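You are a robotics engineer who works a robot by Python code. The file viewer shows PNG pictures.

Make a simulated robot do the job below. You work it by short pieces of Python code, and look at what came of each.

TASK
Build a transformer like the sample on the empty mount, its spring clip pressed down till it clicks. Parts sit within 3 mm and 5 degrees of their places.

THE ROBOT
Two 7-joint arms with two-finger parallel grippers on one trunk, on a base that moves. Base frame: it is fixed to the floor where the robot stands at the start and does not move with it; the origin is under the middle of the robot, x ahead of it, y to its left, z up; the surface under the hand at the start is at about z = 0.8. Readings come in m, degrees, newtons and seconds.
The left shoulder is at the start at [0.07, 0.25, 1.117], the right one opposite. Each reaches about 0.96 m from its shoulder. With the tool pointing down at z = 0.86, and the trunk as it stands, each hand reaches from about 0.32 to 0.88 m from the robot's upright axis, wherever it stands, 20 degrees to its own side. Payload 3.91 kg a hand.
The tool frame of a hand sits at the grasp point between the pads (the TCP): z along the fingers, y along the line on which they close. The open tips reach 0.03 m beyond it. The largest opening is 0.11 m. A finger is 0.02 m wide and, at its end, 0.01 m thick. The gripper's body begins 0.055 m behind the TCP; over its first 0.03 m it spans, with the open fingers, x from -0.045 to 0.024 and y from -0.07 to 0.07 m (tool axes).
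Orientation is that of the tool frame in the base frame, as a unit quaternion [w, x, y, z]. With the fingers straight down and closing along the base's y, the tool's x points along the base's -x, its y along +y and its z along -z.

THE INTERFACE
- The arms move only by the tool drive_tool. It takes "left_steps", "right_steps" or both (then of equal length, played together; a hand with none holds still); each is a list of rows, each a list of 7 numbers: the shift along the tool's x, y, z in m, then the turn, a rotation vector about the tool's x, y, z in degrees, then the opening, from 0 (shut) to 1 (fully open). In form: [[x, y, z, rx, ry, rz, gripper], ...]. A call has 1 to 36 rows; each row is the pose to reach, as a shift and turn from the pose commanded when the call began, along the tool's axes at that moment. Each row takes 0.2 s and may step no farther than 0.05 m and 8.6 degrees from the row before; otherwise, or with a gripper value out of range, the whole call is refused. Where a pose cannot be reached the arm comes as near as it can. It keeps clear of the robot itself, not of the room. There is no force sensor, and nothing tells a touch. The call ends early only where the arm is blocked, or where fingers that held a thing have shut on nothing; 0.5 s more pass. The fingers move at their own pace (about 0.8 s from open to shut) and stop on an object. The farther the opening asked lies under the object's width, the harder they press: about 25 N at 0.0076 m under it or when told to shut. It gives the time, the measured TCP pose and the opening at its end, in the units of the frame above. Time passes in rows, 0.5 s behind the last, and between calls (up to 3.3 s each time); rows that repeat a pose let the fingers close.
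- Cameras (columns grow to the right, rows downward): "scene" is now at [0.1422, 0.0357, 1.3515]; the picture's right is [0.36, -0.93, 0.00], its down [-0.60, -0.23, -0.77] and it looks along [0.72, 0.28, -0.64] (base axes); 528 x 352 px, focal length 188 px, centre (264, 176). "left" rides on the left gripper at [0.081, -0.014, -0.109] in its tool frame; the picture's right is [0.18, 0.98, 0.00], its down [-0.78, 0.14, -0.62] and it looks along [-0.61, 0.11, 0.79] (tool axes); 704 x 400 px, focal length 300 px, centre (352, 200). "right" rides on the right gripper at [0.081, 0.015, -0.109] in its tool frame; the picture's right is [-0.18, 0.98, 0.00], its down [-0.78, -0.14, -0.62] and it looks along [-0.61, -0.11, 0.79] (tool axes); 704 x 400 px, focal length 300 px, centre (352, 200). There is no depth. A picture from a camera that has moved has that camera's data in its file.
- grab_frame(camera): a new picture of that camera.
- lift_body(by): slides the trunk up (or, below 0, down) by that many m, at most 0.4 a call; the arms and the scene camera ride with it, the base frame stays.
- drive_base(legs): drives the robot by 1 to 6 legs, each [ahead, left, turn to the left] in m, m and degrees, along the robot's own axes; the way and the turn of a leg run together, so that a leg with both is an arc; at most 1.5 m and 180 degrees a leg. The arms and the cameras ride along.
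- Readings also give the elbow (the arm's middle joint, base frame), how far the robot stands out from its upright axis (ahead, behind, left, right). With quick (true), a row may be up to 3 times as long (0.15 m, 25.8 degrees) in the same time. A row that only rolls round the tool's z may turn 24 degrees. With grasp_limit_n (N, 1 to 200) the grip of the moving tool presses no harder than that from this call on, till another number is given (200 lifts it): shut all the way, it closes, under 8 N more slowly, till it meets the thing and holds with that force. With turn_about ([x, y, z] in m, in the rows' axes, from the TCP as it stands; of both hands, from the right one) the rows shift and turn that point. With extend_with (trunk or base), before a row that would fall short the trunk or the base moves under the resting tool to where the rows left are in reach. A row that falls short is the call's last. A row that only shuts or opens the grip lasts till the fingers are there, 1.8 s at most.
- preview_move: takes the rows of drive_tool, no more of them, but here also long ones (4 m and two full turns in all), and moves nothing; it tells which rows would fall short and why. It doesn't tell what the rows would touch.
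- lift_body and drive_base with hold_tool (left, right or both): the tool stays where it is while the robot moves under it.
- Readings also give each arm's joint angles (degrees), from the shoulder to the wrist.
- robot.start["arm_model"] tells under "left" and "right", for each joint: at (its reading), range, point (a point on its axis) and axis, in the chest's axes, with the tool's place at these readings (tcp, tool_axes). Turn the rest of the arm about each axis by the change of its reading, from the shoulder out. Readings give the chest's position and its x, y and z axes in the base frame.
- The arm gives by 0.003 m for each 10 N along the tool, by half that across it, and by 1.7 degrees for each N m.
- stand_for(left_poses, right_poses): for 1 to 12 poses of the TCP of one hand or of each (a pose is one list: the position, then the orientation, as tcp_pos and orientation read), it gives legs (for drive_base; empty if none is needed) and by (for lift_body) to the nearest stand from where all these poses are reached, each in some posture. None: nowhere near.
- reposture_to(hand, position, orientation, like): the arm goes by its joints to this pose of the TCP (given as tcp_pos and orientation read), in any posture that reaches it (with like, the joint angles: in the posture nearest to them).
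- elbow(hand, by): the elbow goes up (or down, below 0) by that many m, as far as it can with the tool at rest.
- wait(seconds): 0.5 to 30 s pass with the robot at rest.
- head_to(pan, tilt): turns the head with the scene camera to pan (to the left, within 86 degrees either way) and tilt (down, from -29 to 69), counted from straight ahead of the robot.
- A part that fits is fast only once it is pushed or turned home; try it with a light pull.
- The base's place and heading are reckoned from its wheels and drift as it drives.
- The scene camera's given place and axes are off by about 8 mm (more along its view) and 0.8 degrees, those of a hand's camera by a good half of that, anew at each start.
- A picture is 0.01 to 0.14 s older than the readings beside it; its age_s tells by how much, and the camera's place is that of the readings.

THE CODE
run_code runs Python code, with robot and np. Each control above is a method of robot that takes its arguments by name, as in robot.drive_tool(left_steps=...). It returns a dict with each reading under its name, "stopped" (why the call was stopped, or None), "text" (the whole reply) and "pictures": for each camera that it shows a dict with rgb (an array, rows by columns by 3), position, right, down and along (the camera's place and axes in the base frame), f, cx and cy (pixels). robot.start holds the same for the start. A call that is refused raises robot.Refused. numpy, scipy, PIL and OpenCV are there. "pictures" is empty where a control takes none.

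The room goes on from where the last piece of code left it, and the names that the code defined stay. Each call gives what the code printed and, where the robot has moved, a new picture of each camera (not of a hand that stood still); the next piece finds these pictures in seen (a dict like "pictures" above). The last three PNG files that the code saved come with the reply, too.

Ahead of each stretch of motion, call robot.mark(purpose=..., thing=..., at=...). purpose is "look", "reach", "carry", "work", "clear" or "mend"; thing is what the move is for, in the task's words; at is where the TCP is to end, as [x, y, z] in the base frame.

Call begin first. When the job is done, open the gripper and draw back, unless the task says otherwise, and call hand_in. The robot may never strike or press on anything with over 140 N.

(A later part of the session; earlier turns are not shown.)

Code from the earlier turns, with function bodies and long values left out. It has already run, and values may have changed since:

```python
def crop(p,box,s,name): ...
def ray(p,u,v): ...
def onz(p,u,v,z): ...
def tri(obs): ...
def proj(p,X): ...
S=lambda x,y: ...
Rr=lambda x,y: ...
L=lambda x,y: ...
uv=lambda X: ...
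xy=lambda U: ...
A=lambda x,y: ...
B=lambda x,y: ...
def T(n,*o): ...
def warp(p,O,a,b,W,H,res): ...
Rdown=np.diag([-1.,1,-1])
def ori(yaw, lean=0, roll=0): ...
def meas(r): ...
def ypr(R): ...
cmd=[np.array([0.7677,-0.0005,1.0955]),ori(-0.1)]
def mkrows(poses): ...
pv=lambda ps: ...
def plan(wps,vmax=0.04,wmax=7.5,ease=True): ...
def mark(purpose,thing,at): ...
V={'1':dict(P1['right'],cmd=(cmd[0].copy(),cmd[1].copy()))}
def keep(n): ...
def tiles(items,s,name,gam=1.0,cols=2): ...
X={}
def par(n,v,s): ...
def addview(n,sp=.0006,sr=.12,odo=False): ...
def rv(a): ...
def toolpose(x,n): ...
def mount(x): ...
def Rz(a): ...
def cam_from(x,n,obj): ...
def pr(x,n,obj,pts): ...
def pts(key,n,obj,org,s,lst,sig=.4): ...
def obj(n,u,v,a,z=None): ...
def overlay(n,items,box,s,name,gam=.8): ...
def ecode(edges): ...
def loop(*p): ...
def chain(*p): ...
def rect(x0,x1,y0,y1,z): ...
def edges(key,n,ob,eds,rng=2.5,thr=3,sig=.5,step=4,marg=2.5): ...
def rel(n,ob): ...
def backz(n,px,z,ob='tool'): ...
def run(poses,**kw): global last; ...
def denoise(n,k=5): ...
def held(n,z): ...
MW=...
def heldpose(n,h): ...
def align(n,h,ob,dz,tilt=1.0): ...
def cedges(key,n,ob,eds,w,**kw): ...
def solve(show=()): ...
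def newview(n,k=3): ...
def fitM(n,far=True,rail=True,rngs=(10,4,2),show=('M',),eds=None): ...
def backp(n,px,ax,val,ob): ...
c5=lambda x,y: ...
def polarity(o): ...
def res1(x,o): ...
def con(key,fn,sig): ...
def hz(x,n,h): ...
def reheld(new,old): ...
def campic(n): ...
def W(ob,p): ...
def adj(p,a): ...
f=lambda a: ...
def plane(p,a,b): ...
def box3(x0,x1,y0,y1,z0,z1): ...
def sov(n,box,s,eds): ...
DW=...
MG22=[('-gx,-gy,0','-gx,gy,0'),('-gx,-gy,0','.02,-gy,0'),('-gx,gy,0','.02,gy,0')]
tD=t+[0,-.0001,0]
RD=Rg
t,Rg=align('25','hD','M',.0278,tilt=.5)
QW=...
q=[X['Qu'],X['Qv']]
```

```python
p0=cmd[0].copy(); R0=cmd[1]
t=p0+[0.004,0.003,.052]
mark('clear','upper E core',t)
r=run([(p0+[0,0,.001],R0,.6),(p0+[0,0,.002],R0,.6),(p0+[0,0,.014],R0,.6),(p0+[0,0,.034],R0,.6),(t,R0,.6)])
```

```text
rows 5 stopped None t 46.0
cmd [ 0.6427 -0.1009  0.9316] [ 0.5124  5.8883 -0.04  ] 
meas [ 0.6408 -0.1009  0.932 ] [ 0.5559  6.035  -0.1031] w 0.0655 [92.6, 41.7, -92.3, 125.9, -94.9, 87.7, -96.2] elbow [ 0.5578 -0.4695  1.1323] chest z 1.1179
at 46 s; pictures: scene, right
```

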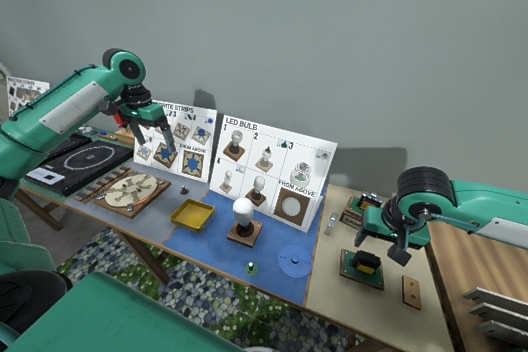

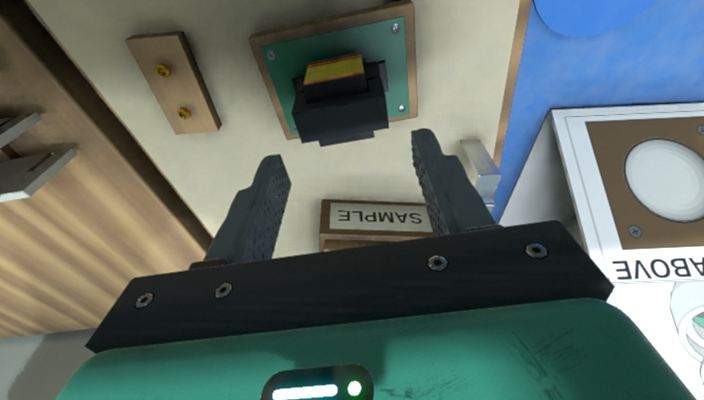

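```python
newview('26')
fitM('26',far=False,rail=False,eds=[('-gx,-gy,0','-gx,gy,0'),('-gx,-gy,0','gx,-gy,0'),('-gx,gy,0','gx,gy,0')],show=())
obj('U',X['Mu'],X['Mv']+.0003,X['Ma'],X['Mz']+.0288)
for rng in (2,1.2): edges('U26','26','U',[DW[0],DW[1],DW[2],DW[14]],rng=rng,thr=3,step=6); solve()
con('c25',lambda x:hz(x,'25','hD')[2]-x['zt']-x['Uz'],.0004)
solve(('M','U','v26'))
overlay('26',[('M',MW[:4]),('U',DW)],(245,0,445,170),6,'a.png',.5)
```

```text
26 tool from cam [ 0.6417 -0.1008  0.9319] [0.5785 5.8357 0.0238] diff to cmd mm [-1.0176  0.1049  0.3404]
rms px {'Q1': 0.23, 'Q18': 0.46, 'Q22': 0.3, 'Q13': 0.38, 'S21': 0.15, 'Mg26': 0.15, 'U26': 0.27, 'c25': 0.72}
Mu=0.6399±0.0005; Mv=-0.1039±0.0003; Ma=0.4550±0.0903; Mz=0.0145±0.0003; v26tx=0.0002±0.0004; v26rx=0.0029±0.1401; v26ty=-0.0003±0.0004; v26ry=-0.0239±0.1433; v26tz=-0.0001±0.0004; v26rz=-0.0157±0.1032; Uu=0.6399±0.0006; Uv=-0.1036±0.0003; Ua=0.8634±0.3955; Uz=0.0432±0.0006
at 46 s; pictures: a.png
```

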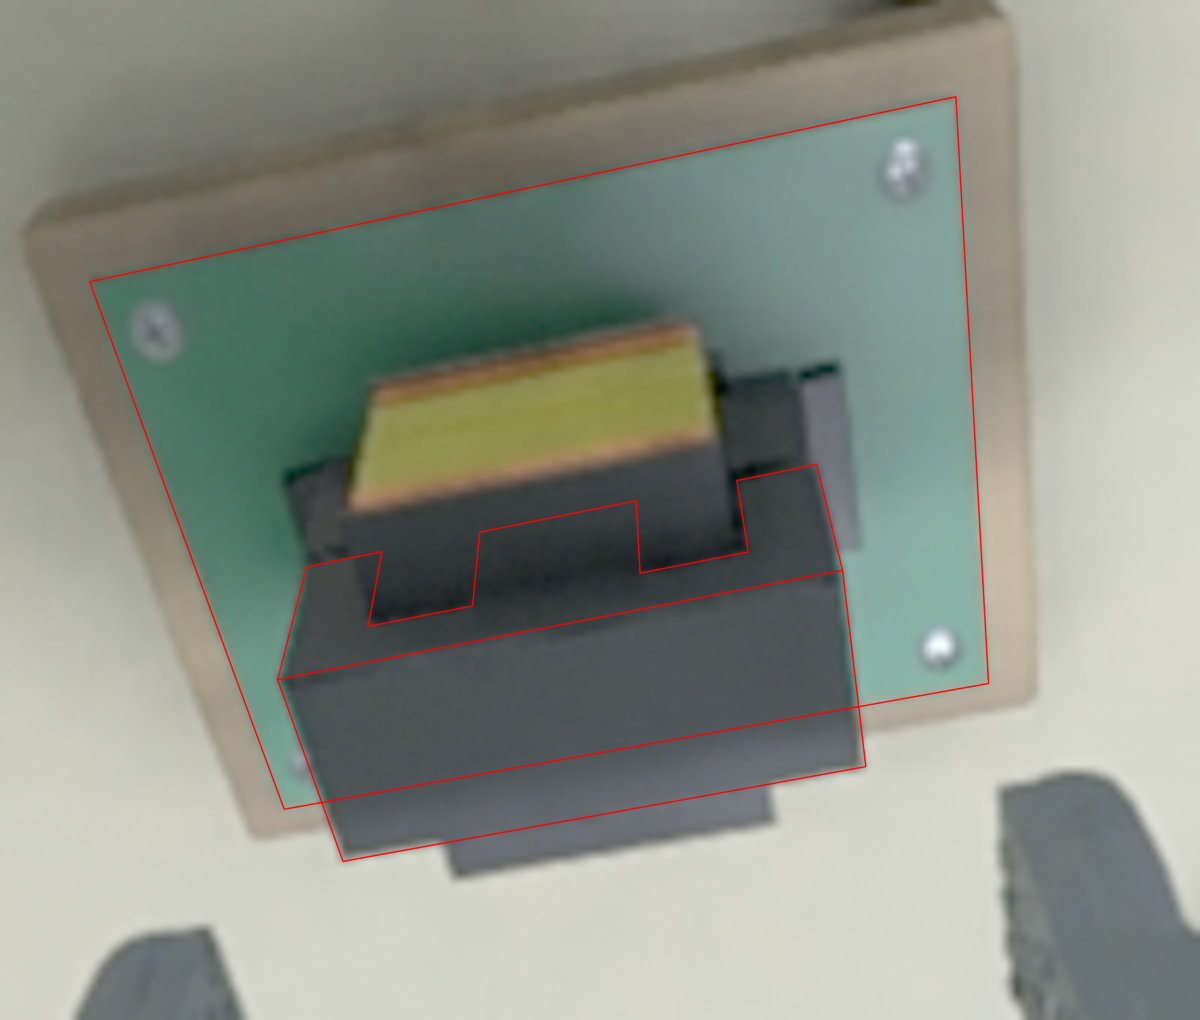

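```python
RQ=ori(X['Qa']-90,5,0)
g=W('Q','0,0,qH+.006')-RQ@[0,0,.026]
t=g+[0,0,.021]
mark('reach','spring clip',t)
r=run(plan([([0.715,-0.035,0.935],ori(-7,5),.32),(t,RQ,.27)],vmax=.032))
```

```text
rows 6 stopped None t 47.7
cmd [ 0.7445 -0.0058  0.9035] [-9.5484  5.     -0.    ] 
meas [ 0.7439 -0.0049  0.9045] [-9.7208  4.898   0.0551] w 0.0296 [89.5, 23.8, -92.9, 101.0, -96.2, 86.8, -92.7] elbow [ 0.621  -0.3605  1.1139] chest z 1.1184
at 48 s; pictures: scene, right
```

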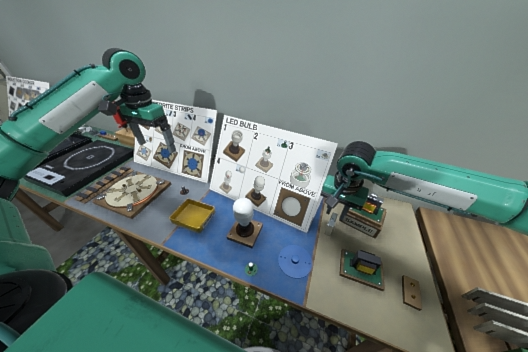

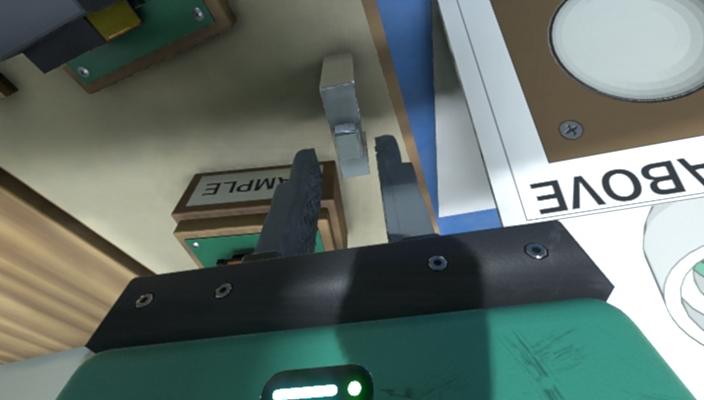

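```python
newview('27')
overlay('27',[('Q',QW)],(280,70,420,220),7,'a.png',1)
tiles([(V['27'],(280,70,420,220))],7,'b.png',1)
```

```text
27 tool from cam [ 0.7438 -0.0059  0.905 ] [-9.6971  4.9264 -0.0832] diff to cmd mm [-0.6955 -0.0743  1.4947]
at 48 s; pictures: a.png, b.png
```

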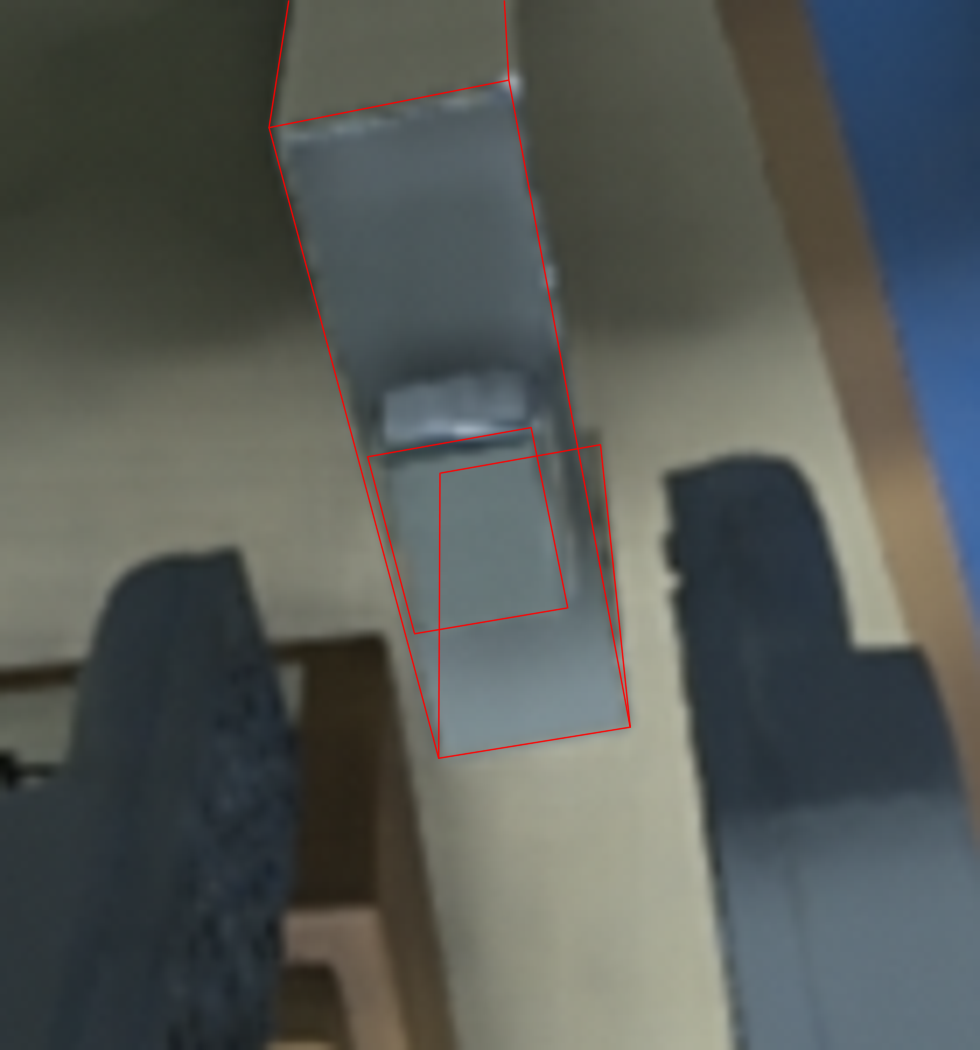

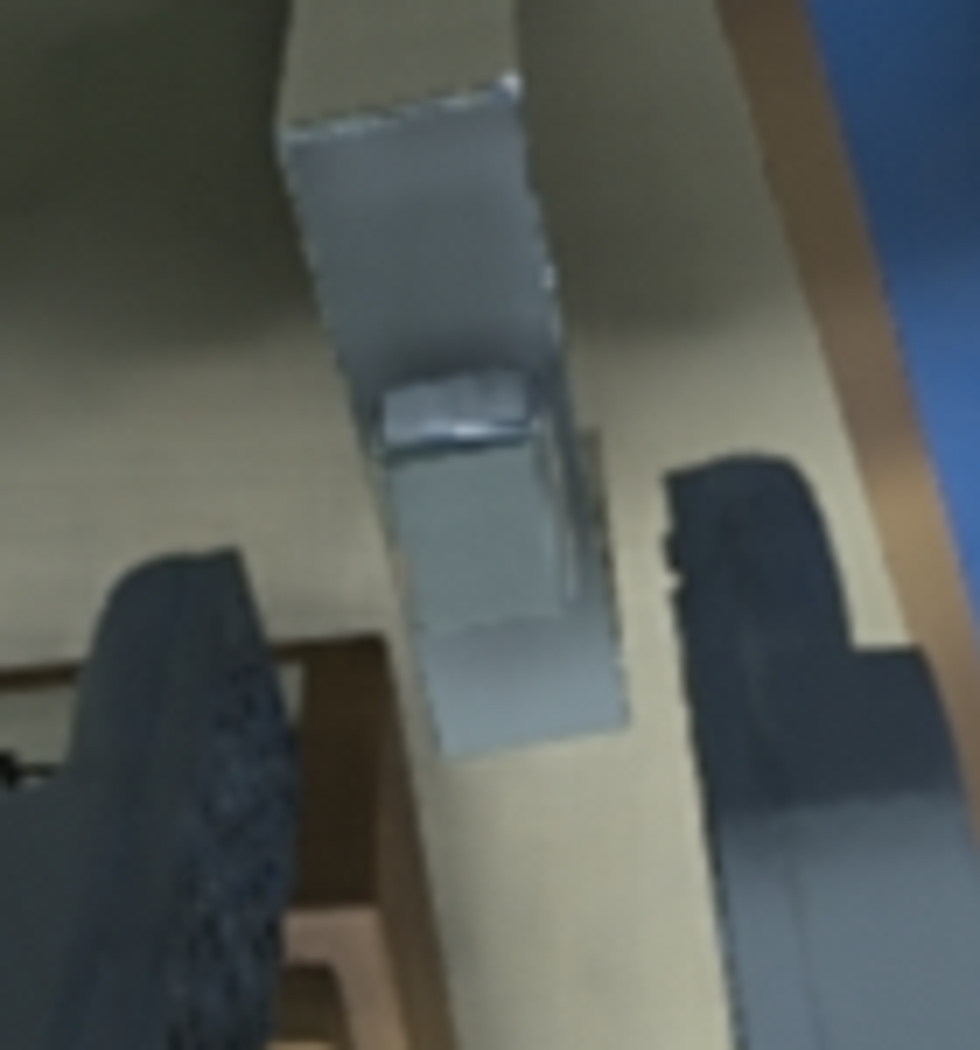

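```python
par('qi',.028,.0005)
pts('Q27p','27','Q',(280,70),7,[('-qW/2,qL/2,qH',276,133),('qW/2,qL/2,qH',521,86),('-qW/2,-qL/2,qH',440,760),('qW/2,-qL/2,qH',630,727),('qW/2,-qi,0',599,427)],.4)
pts('M27','27','M',(0,0),1,[('mx,my,ms',198.5,14),('mx,-my,ms',84,72.5)],.8)
solve()
QS=[('-qW/2,qL/2,qH','-qW/2,-qL/2,qH'),('-qW/2,-qL/2,qH','qW/2,-qL/2,qH'),('-qW/2,qL/2,qH','-qW/2,qL/2,0'),('qW/2,qL/2,qH','qW/2,qL/2,0'),('-qW/2,qL/2,0','qW/2,qL/2,0'),('qW/2,-qL/2,qH','qW/2,-qL/2,0'),('qW/2,qL/2,qH','qW/2,.005,qH')]
edges('Q27','27','Q',QS,rng=1.5,thr=3,step=6)
solve(('Q','q','t','v27'))
rel('27','Q')
overlay('27',[('Q',QW)],(290,45,410,190),7,'a.png',.8)
pl=[plane(campic('27'),(436,0),(503,226)),plane(campic('26'),(551,111),(618,399))]
pl=[plane(campic('27'),(436,0),(503,226)),plane(campic('18'),(566,129),(655,399))]
for z in (.8,.9,.94,.98): print(z,np.linalg.solve([pl[0][0],pl[1][0],[0,0,1]],[pl[0][1],pl[1][1],z]))
g=W('Q','0,0,qH+.006')-RQ@[0,0,.026]
print(g+RQ@[-.024,.054,-.055],g+RQ@[-.045,.015,-.075])
```

```text
rms px {'Q13': 0.37, 'S21': 0.17, 'Mg26': 0.15, 'U26': 0.27, 'c25': 0.73, 'Q27p': 0.27, 'M27': 0.56, 'Q27': 0.43}
Qu=0.7470±0.0005; Qv=-0.0060±0.0004; Qa=80.2041±0.1641; qL=0.0604±0.0002; qW=0.0183±0.0001; qH=0.0505±0.0004; tL=0.0168±0.0003; tW=0.0128±0.0003; tH=0.0114±0.0005; v27tx=-0.0004±0.0004; v27rx=0.1358±0.1182; v27ty=-0.0002±0.0004; v27ry=-0.0256±0.1273; v27tz=-0.0002±0.0005; v27rz=-0.0302±0.1128; qi=0.0277±0.0003
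Q in tool mm [  5.4786   0.1029 104.6726] world d [   3.5186   -0.4005 -104.7519] yaw diff 89.94326054722522 tool [ 0.7434 -0.0056  0.9045] [-9.7392  4.9287  0.0555]
0.8 [0.6952 0.0611 0.8   ]
0.9 [0.7578 0.0546 0.9   ]
0.94 [0.7828 0.052  0.94  ]
0.98 [0.8078 0.0493 0.98  ]
[0.7725 0.0445 0.939 ] [0.785  0.0028 0.9608]
at 48 s; pictures: a.png
```

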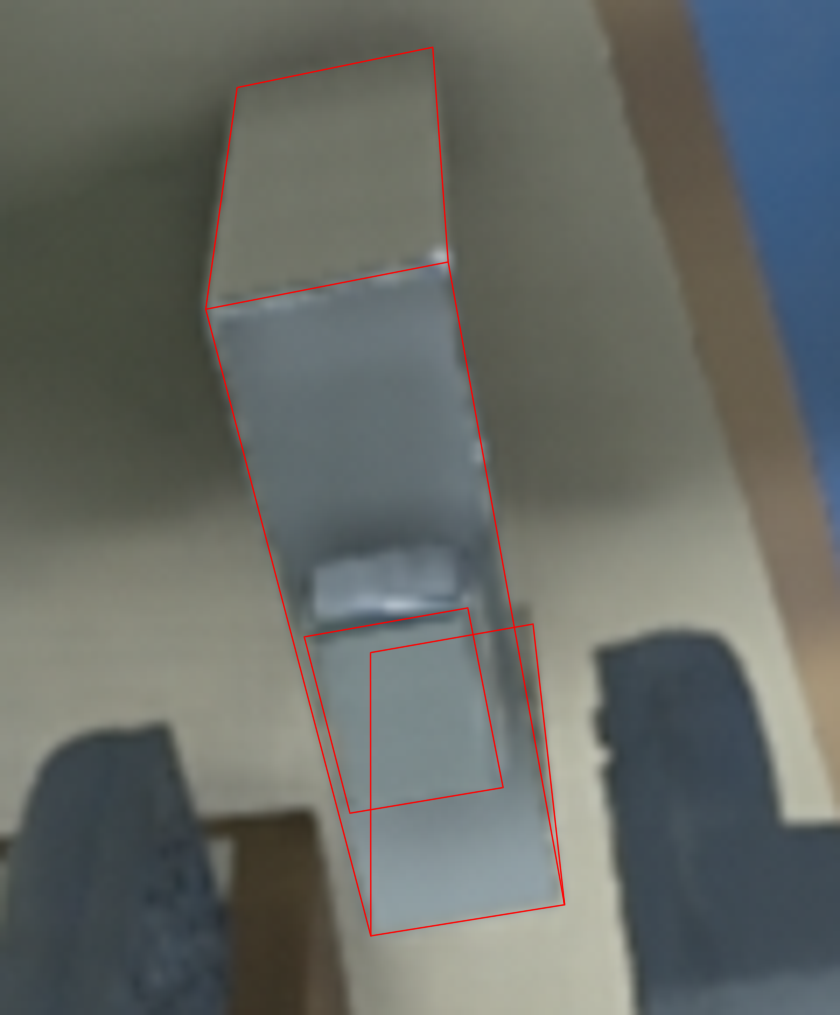

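```python
pt,Rt=toolpose(X,'27')
t=cmd[0]+(g-pt)*[.75,.75,1]+[0,0,.0003]; RQ=ori(-9.6,5.05,-.05)
mark('reach','spring clip',t)
ps=plan([(t,RQ,.22)],vmax=.009)
ps+=[(t,RQ,0.0),(t,RQ,0.0)]
r=run(ps)
```

```text
rows 5 stopped None t 49.4
cmd [ 0.7455 -0.0058  0.8814] [-9.6   5.05 -0.05] 
meas [ 0.7447 -0.0067  0.881 ] [-9.6938  5.1081 -0.0994] w 0.0169 [87.8, 23.7, -94.1, 100.5, -98.2, 85.2, -92.8] elbow [ 0.6244 -0.3569  1.1042] chest z 1.1184
at 49 s; pictures: scene, right
```

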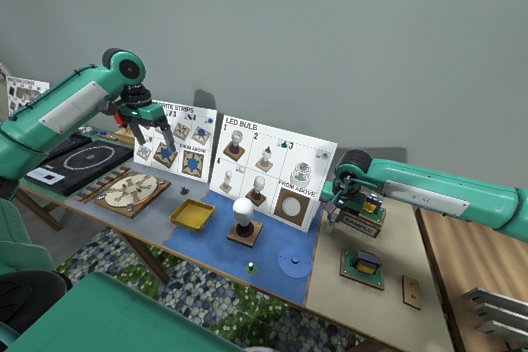

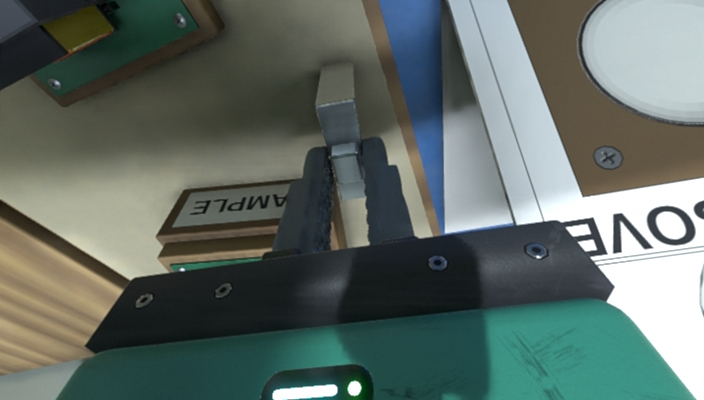

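```python
newview('28')
pt,Rt=toolpose(X,'28'); d=Rt.T@(W('Q','0,0,0')-pt); print(d)
# held clip frame: x along its length (forward), y across
held('hQ',d[2]); par('hQtx',d[0],.003); par('hQry',4.95,.5); par('hQty',0,.0005)
Q2=rect('-qL/2','qL/2','-qW/2','qW/2','qH')+rect('-tL/2','tL/2','-tW/2','tW/2','qH+tH')+chain('-qL/2,-qW/2,qH','-qL/2,-qW/2,0','-qL/2,qW/2,0','-qL/2,qW/2,qH')
overlay('28',[('hQ',Q2)],(285,55,415,215),6.5,'a.png',.8)
tiles([(V['28'],(285,55,415,215))],6.5,'b.png',.8)
```

```text
28 tool from cam [ 0.7455 -0.0068  0.881 ] [-9.7541  5.0493 -0.0323] diff to cmd mm [ 0.0057 -0.9332 -0.4289]
[0.0055 0.0011 0.081 ]
at 49 s; pictures: a.png, b.png
```

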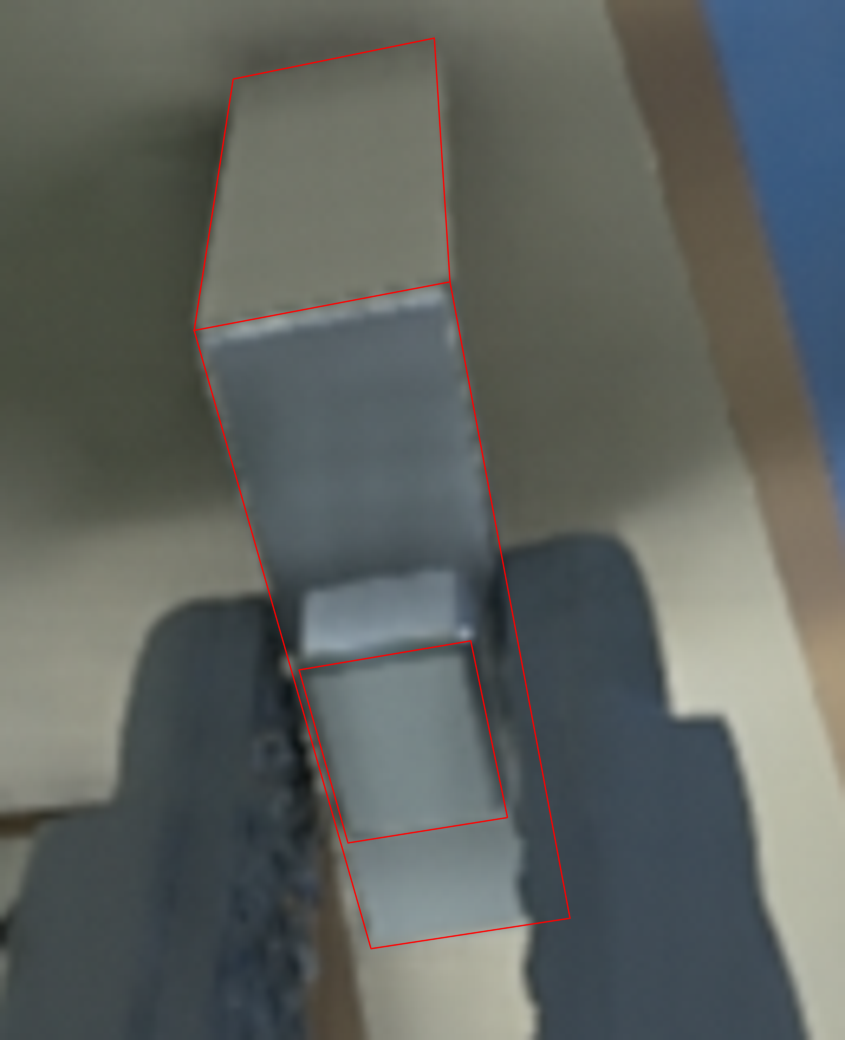

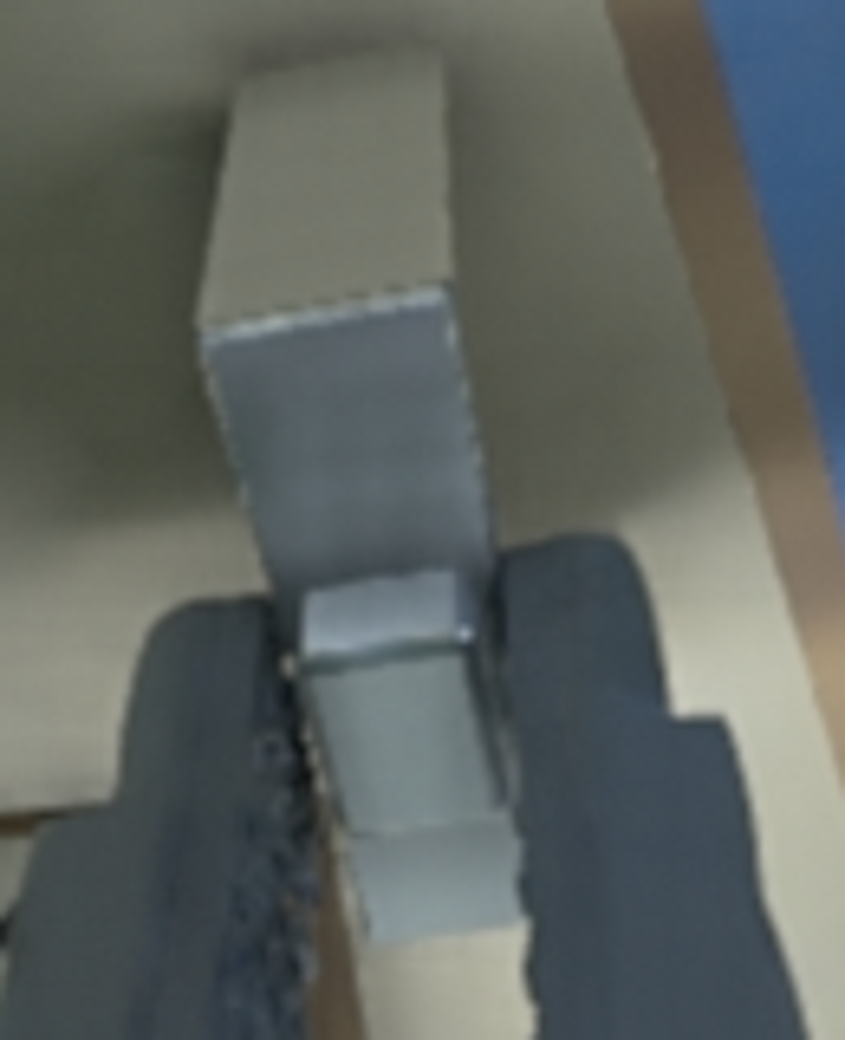

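```python
p0=cmd[0].copy(); t=p0+[-.0004,.0003,.0025]
mark('mend','spring clip',t)
r=run([(p0,RQ,.21),(t,RQ,.21),(t,RQ,.21),(t,RQ,0.0),(t,RQ,0.0)])
```

```text
rows 5 stopped None t 51.1
cmd [ 0.7451 -0.0055  0.8839] [-9.6   5.05 -0.05] 
meas [ 0.7435 -0.0066  0.8837] [-9.8208  5.3948  0.2051] w 0.0129 [88.0, 23.8, -94.0, 101.0, -98.4, 85.2, -92.5] elbow [ 0.6252 -0.359   1.1044] chest z 1.1184
at 51 s; pictures: scene, right
```

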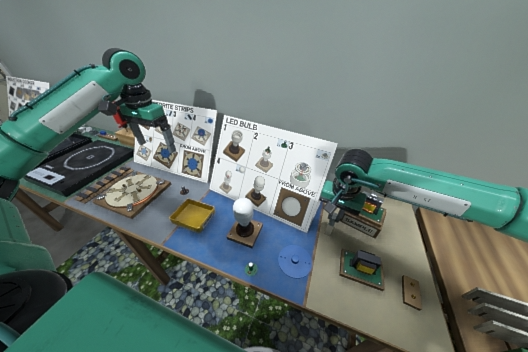

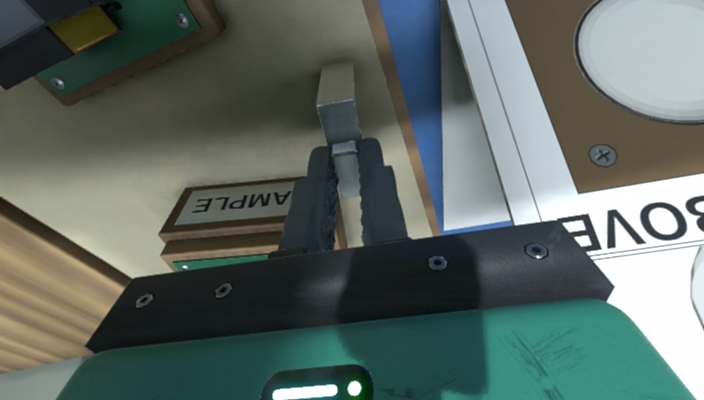

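```python
newview('29')
pt,Rt=toolpose(X,'29'); d=Rt.T@(W('Q','0,0,0')-pt); print(d)
par('hQtx',d[0],.003); par('hQtz',d[2],.003)
overlay('29',[('hQ',Q2)],(285,55,415,215),6.5,'a.png',.8)
tiles([(V['29'],(285,55,415,215))],6.5,'b.png',.8)
overlay('29',[('M',MW[:4])],(0,0,240,120),5,'c.png',.6)
```

```text
29 tool from cam [ 0.745  -0.007   0.8832] [-9.7328  5.418   0.0354] diff to cmd mm [-0.1372 -1.5122 -0.6659]
[0.0054 0.0012 0.0835]
at 51 s; pictures: a.png, b.png, c.png
```

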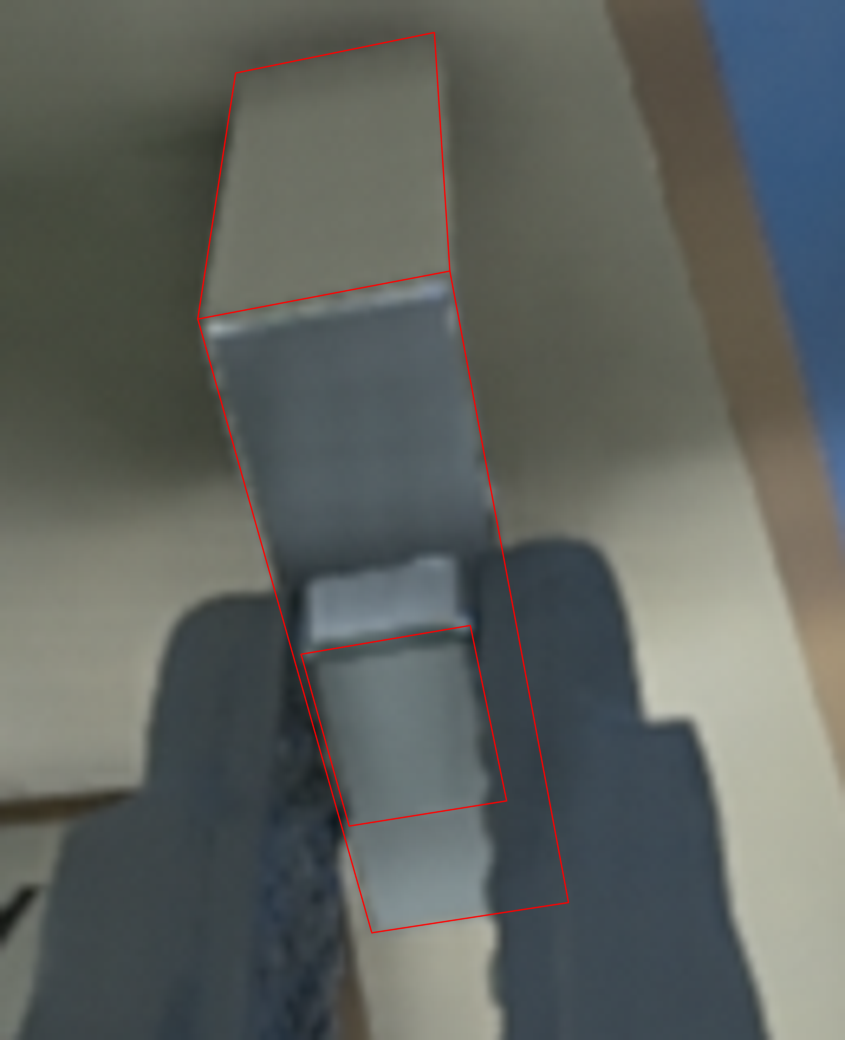

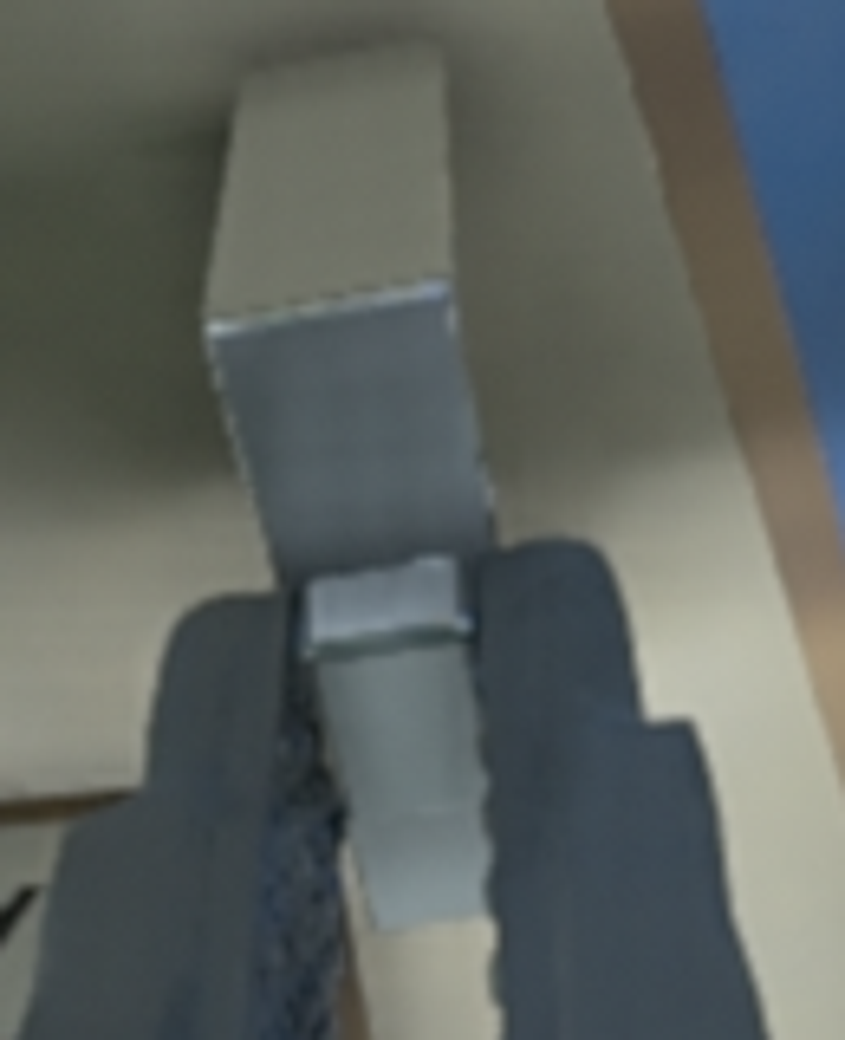

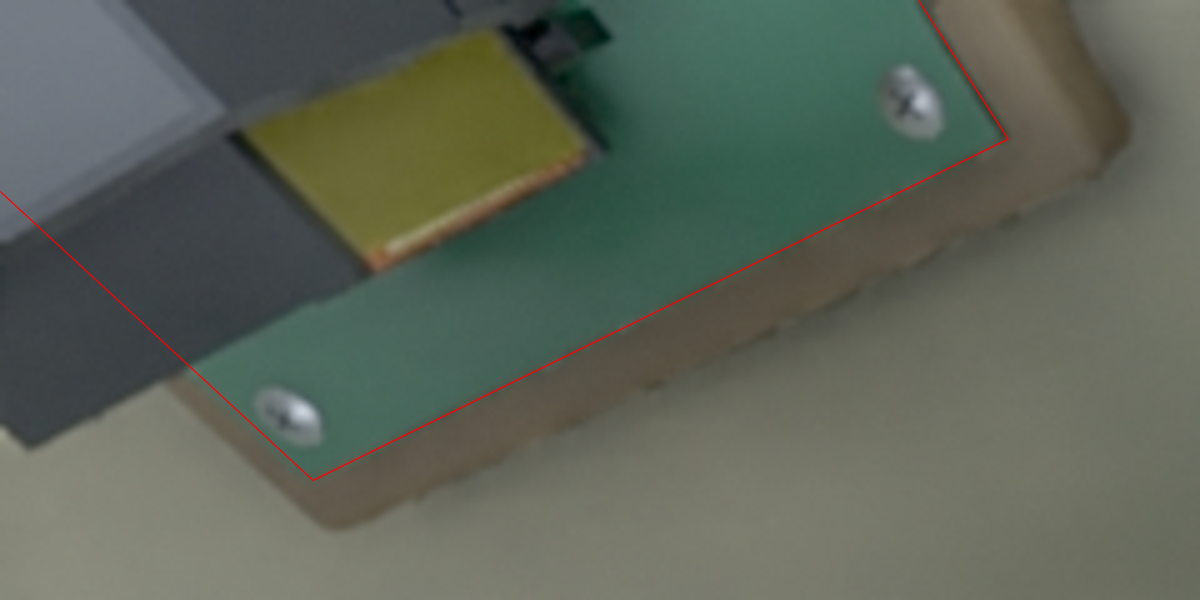

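```python
p0=cmd[0].copy()
RQ2=ori(X['Ma']+.2-90+.1,5.25,0)
t=W('M','0,0,.0558+.012')-RQ2@[X['hQtx'],0,X['hQtz']]
ps=plan([(p0+[-.006,0,.035],ori(-11,5.1),0),([0.70,-0.045,0.972],ori(-45,5.2),0),([0.65,-0.094,0.98],ori(-82,5.25),0),(t,RQ2,0)],vmax=.028)
txt=robot.preview_move(right_steps=mkrows(ps))['text']; print(txt)
if 'short' not in txt:
    mark('carry','spring clip',t); r=run([(p0+[0,0,.004],cmd[1],0)]+ps)
```

```text
every row is in reach
rows 16 stopped None t 54.8
cmd [ 0.6398 -0.1016  0.9659] [-89.2561   5.25     0.    ] 
meas [ 0.6382 -0.1016  0.9661] [-89.2433   5.0166   0.2167] w 0.0129 [96.1, 38.5, -90.6, 122.0, -85.2, 95.2, -7.4] elbow [ 0.5724 -0.452   1.1519] chest z 1.1181
at 55 s; pictures: scene, right
```

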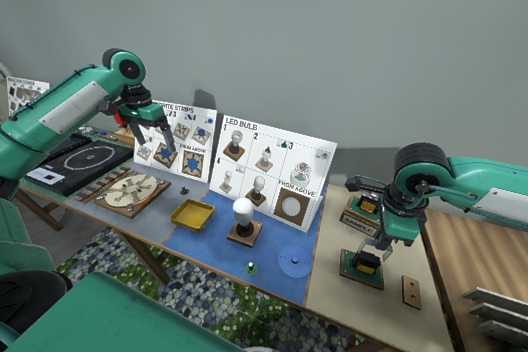

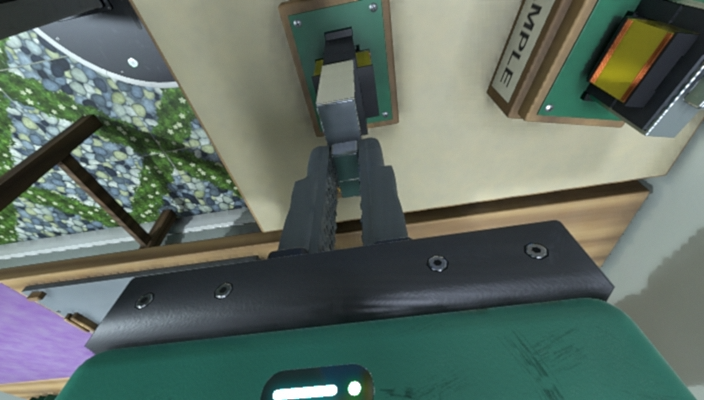

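```python
newview('30')
MG30=[('-gx,-.035,0','-gx,gy,0'),('gx,-gy,0','gx,gy-.002,0'),('-gx,gy,0','.02,gy,0'),('.018,-gy,0','gx,-gy,0')]
fitM('30',far=False,rail=False,eds=MG30,rngs=(6,3,2),show=('v30','M'))
overlay('30',[('hQ',Q2),('M',MW[:4]),('U',DW[:4])],(275,0,405,205),5.5,'a.png',.7)
tiles([(V['30'],(300,20,390,125))],10,'b.png',.7)
tiles([(V['30'],(300,110,390,215))],10,'c.png',.7)
```

```text
30 tool from cam [ 0.6376 -0.1024  0.9653] [-89.1758   5.0731   0.1513] diff to cmd mm [-2.2314 -0.8509 -0.6827]
rms px {'S21': 0.18, 'Mg26': 0.15, 'U26': 0.27, 'c25': 0.73, 'Q27p': 0.27, 'M27': 0.57, 'Q27': 0.43, 'Mg30': 0.11}
Mu=0.6395±0.0004; Mv=-0.1038±0.0003; Ma=0.4535±0.0872; Mz=0.0147±0.0003; v30tx=0.0008±0.0006; v30rx=0.0499±0.1400; v30ty=0.0005±0.0005; v30ry=-0.0337±0.1407; v30tz=0.0003±0.0006; v30rz=0.0466±0.1164
at 55 s; pictures: a.png, b.png, c.png
```

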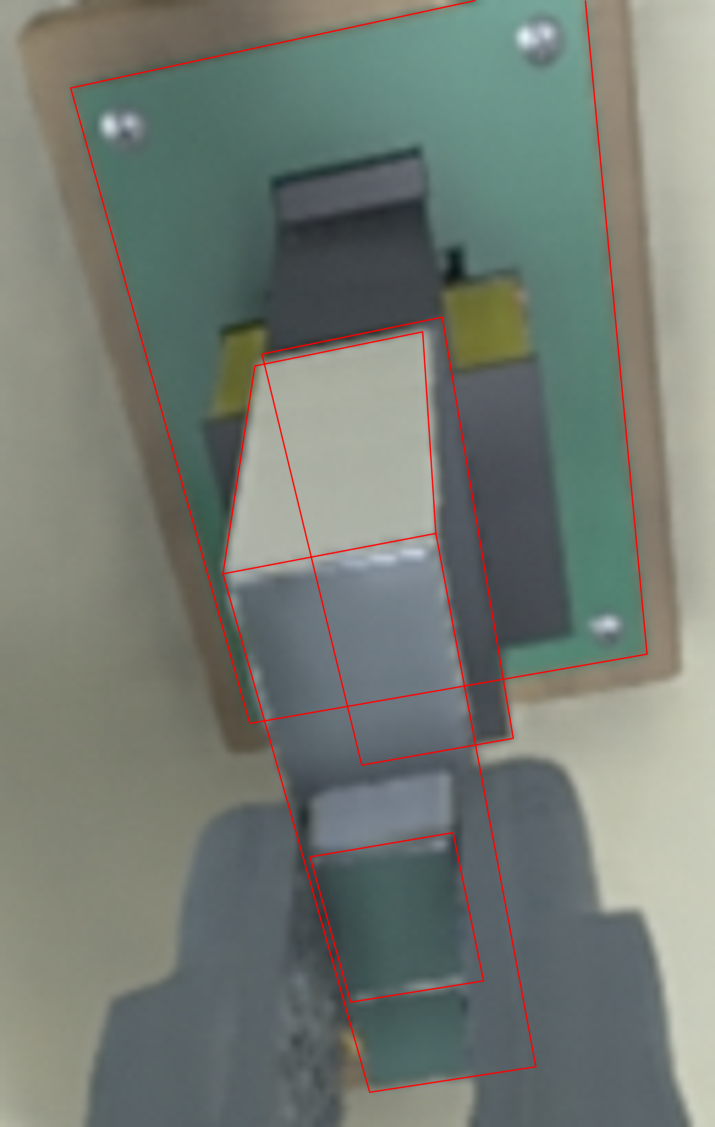

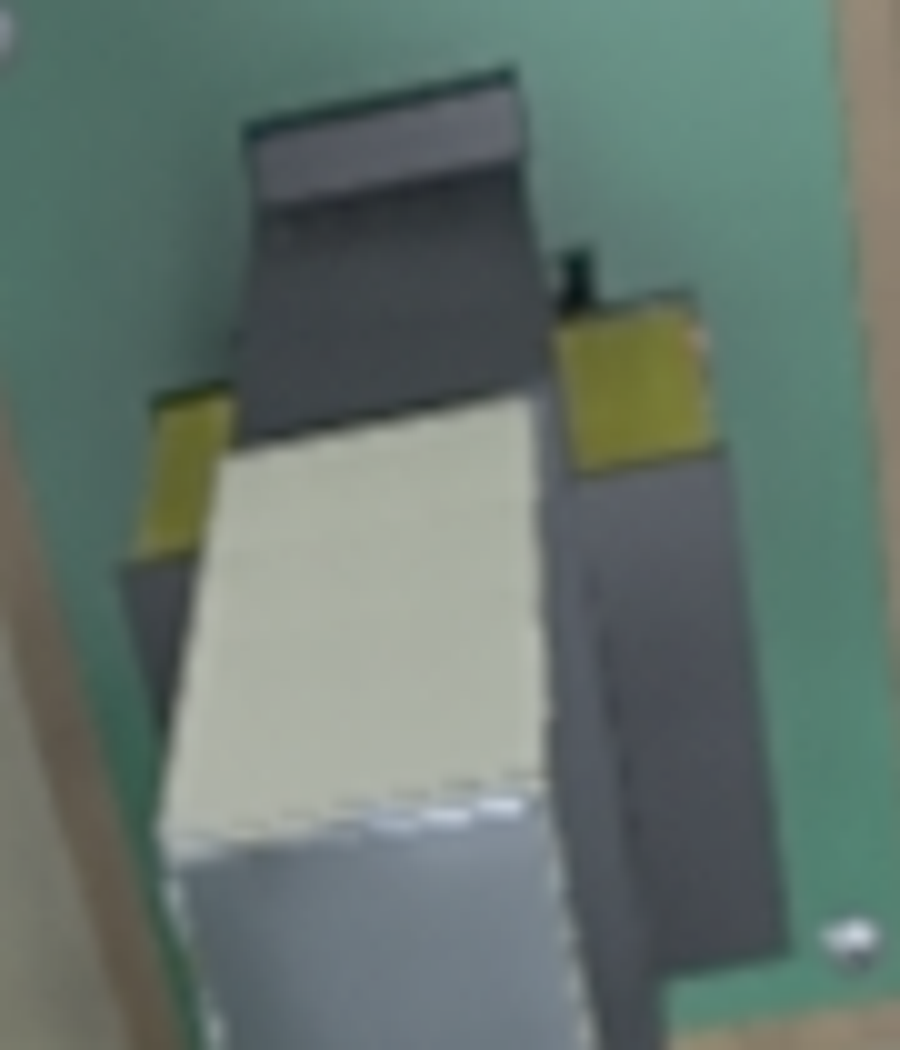

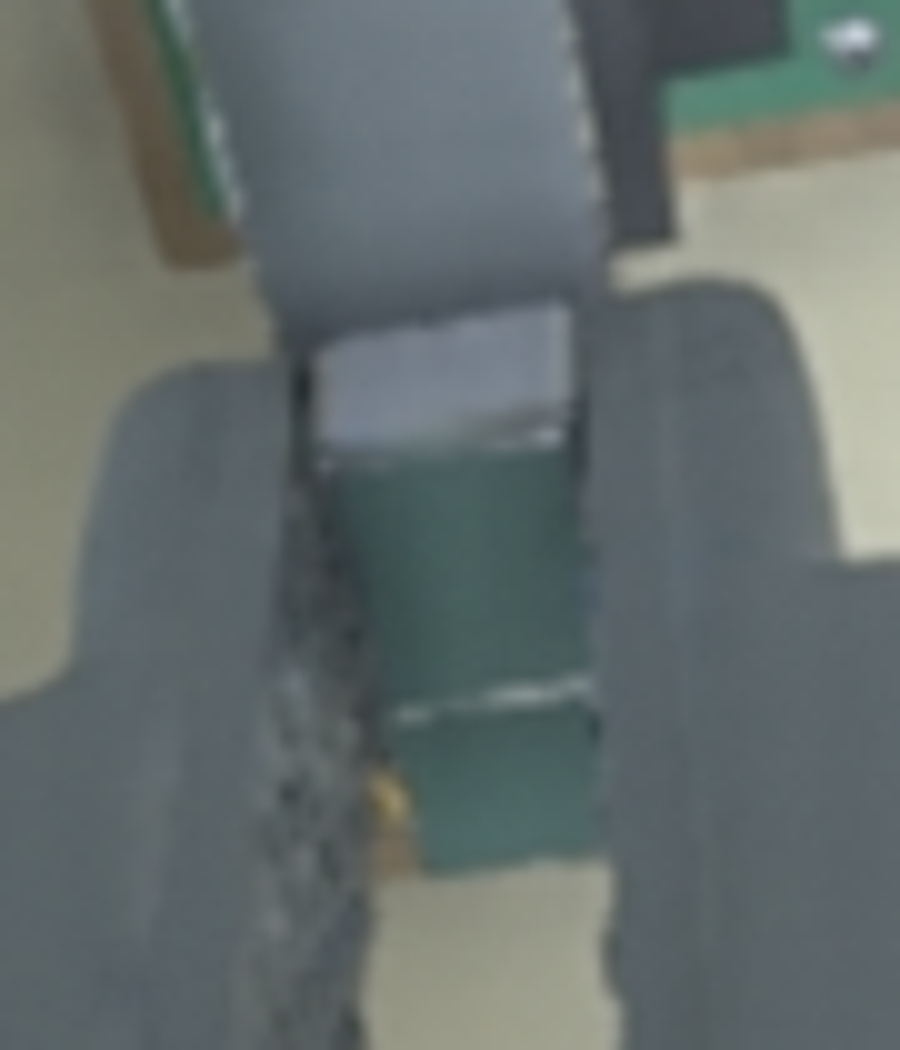

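```python
QH=[('-qL/2,-qW/2,0','-qL/2,qW/2,0'),('-qL/2,-qW/2,0','-qL/2,-qW/2,qH'),('-qL/2,qW/2,0','-qL/2,qW/2,qH'),('qL/2,-qW/2,qH','qL/2,.001,qH')]
pts('hQp30','30','hQ',(300,20),10,[('-qL/2,-qW/2,0',222,455),('-qL/2,qW/2,0',532,389),('-qL/2,-qW/2,qH',160,862),('-qL/2,qW/2,qH',552,795)],.6)
edges('hQ30','30','hQ',QH,rng=2,thr=4,step=6)
cedges('Mg29','29','M',[('gx,-gy,0','gx,gy,0'),('gx,gy,0','.02,gy,0'),('gx,-gy,0','.018,-gy,0')],[1,-1,0],rng=2.5,step=10)
con('c29',lambda x:hz(x,'29','hQ')[2]-x['zt'],.0002)
con('c29b',lambda x:np.degrees((toolpose(x,'29')[1]@Rdown@rv([x['hQr'+k] for k in 'xyz']))[2,0]),.1)
solve()
UE=[('eT/2,-eL/2,d1','eT/2,-.016,d1'),('eT/2,eL/2,d1','eT/2,.02,d1'),('eT/2,eL/2,d1','eT/2,eL/2,d0'),('-eT/2,eL/2,d1-.008','-eT/2,eL/2,d0'),('.004,-eL/2,d1','eT/2,-eL/2,d1')]
edges('U30','30','U',UE,rng=1.5,thr=4,step=4,marg=1.5)
solve(('hQ','q','U','M','v30','v29'))
def setT(dv=0): X.update(Tu=X['Uu'],Tv=X['Uv']+dv,Ta=(X['Ua']+X['Ma'])/2-90,Tz=X['Uz']+.027)
setT(-.0001)
t,Rg=align('30','hQ','T',.003,tilt=.8)
overlay('30',[('hQ',Q2),('M',MW[:4]),('U',DW[:4])],(295,20,395,205),6,'a.png',.7)
```

```text
rms px {'Q27': 0.43, 'Mg30': 0.11, 'hQp30': 0.78, 'hQ30': 0.23, 'Mg29': 0.11, 'c29': 0.03, 'c29b': 0.27, 'U30': 0.25}
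Mu=0.6396±0.0004; Mv=-0.1039±0.0003; Ma=0.4597±0.0854; Mz=0.0148±0.0003; qL=0.0603±0.0002; qW=0.0183±0.0001; qH=0.0507±0.0003; Uu=0.6399±0.0004; Uv=-0.1037±0.0003; Ua=0.6258±0.2979; Uz=0.0432±0.0005; qi=0.0277±0.0003; hQtx=0.0059±0.0004; hQrx=0.3303±0.2255; hQty=0.0006±0.0002; hQry=5.5120±0.1537; hQtz=0.0829±0.0010; hQrz=-0.1508±0.2756; v29tx=-0.0001±0.0004; v29rx=0.0559±0.1224; v29ty=-0.0002±0.0004; v29ry=-0.0783±0.1324; v29tz=-0.0006±0.0005; v29rz=-0.0174±0.0984; v30tx=0.0007±0.0005; v30rx=0.0465±0.1384; v30ty=0.0005±0.0005; v30ry=-0.0627±0.1344; v30tz=0.0002±0.0005; v30rz=0.0633±0.1142
held rel target mm [-0.9355 -0.3746 12.7895] needed turn [-0.4916  0.5444 -0.2227]
at 55 s; pictures: a.png
```

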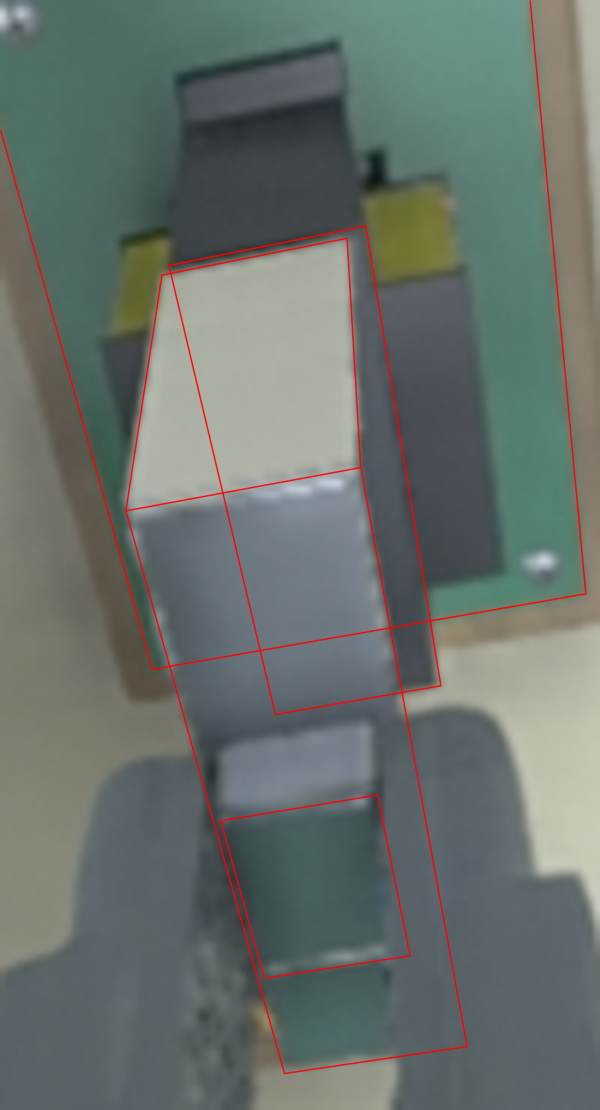

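```python
mark('carry','spring clip',t)
r=run(plan([(t,Rg,0)],vmax=.004))
```

```text
rows 3 stopped None t 55.8
cmd [ 0.6408 -0.1019  0.9561] [-89.4369   5.6383  -0.442 ] 
meas [ 0.6395 -0.1025  0.9553] [-89.3627   5.4716  -0.575 ] w 0.0129 [95.2, 38.4, -91.2, 121.7, -85.8, 95.0, -7.4] elbow [ 0.5743 -0.4501  1.1469] chest z 1.118
at 56 s; pictures: scene, right
```

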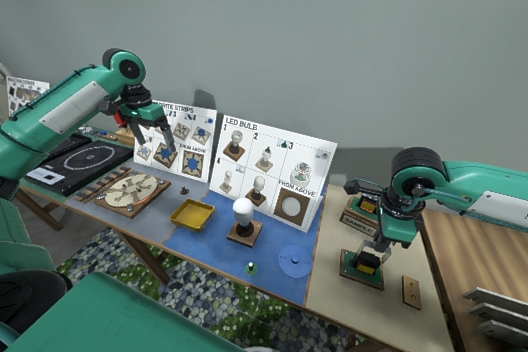

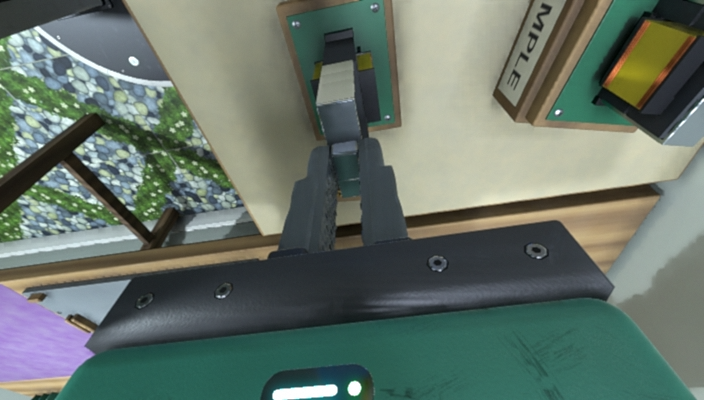

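```python
newview('31')
fitM('31',far=False,rail=False,eds=MG30,rngs=(6,3,2),show=())
edges('U31','31','U',UE,rng=1.5,thr=4,step=4,marg=1.5); edges('hQ31','31','hQ',QH,rng=2,thr=4,step=6)
solve(('hQ','q','U','M','v31')); setT(-.0001)
t,Rg=align('31','hQ','T',0,tilt=.5)
overlay('31',[('hQ',Q2),('M',MW[:4]),('U',DW[:4])],(275,0,405,205),5.5,'a.png',.7)
tiles([(V['31s'],(335,215,405,295))],12,'b.png',.7)
```

```text
31 tool from cam [ 0.6391 -0.1008  0.9562] [-89.3033   5.3556  -0.5424] diff to cmd mm [-1.7269  1.0974  0.0465]
rms px {'hQ30': 0.17, 'Mg29': 0.12, 'c29': 0.11, 'c29b': 0.18, 'U30': 0.21, 'Mg31': 0.1, 'U31': 0.39, 'hQ31': 0.18}
Mu=0.6396±0.0004; Mv=-0.1038±0.0003; Ma=0.4580±0.0842; Mz=0.0148±0.0003; qL=0.0603±0.0002; qW=0.0184±0.0001; qH=0.0507±0.0003; Uu=0.6400±0.0004; Uv=-0.1037±0.0003; Ua=0.5142±0.2448; Uz=0.0431±0.0005; qi=0.0277±0.0003; hQtx=0.0058±0.0004; hQrx=0.4035±0.1998; hQty=0.0006±0.0002; hQry=5.4888±0.1533; hQtz=0.0830±0.0010; hQrz=-0.1760±0.2716; v31tx=0.0002±0.0005; v31rx=-0.0045±0.1401; v31ty=-0.0005±0.0005; v31ry=-0.0768±0.1255; v31tz=0.0003±0.0005; v31rz=0.0011±0.1107
held rel target mm [ 0.2761 -0.5872  2.8782] needed turn [-0.1265 -0.0534 -0.0036]
at 56 s; pictures: a.png, b.png
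```

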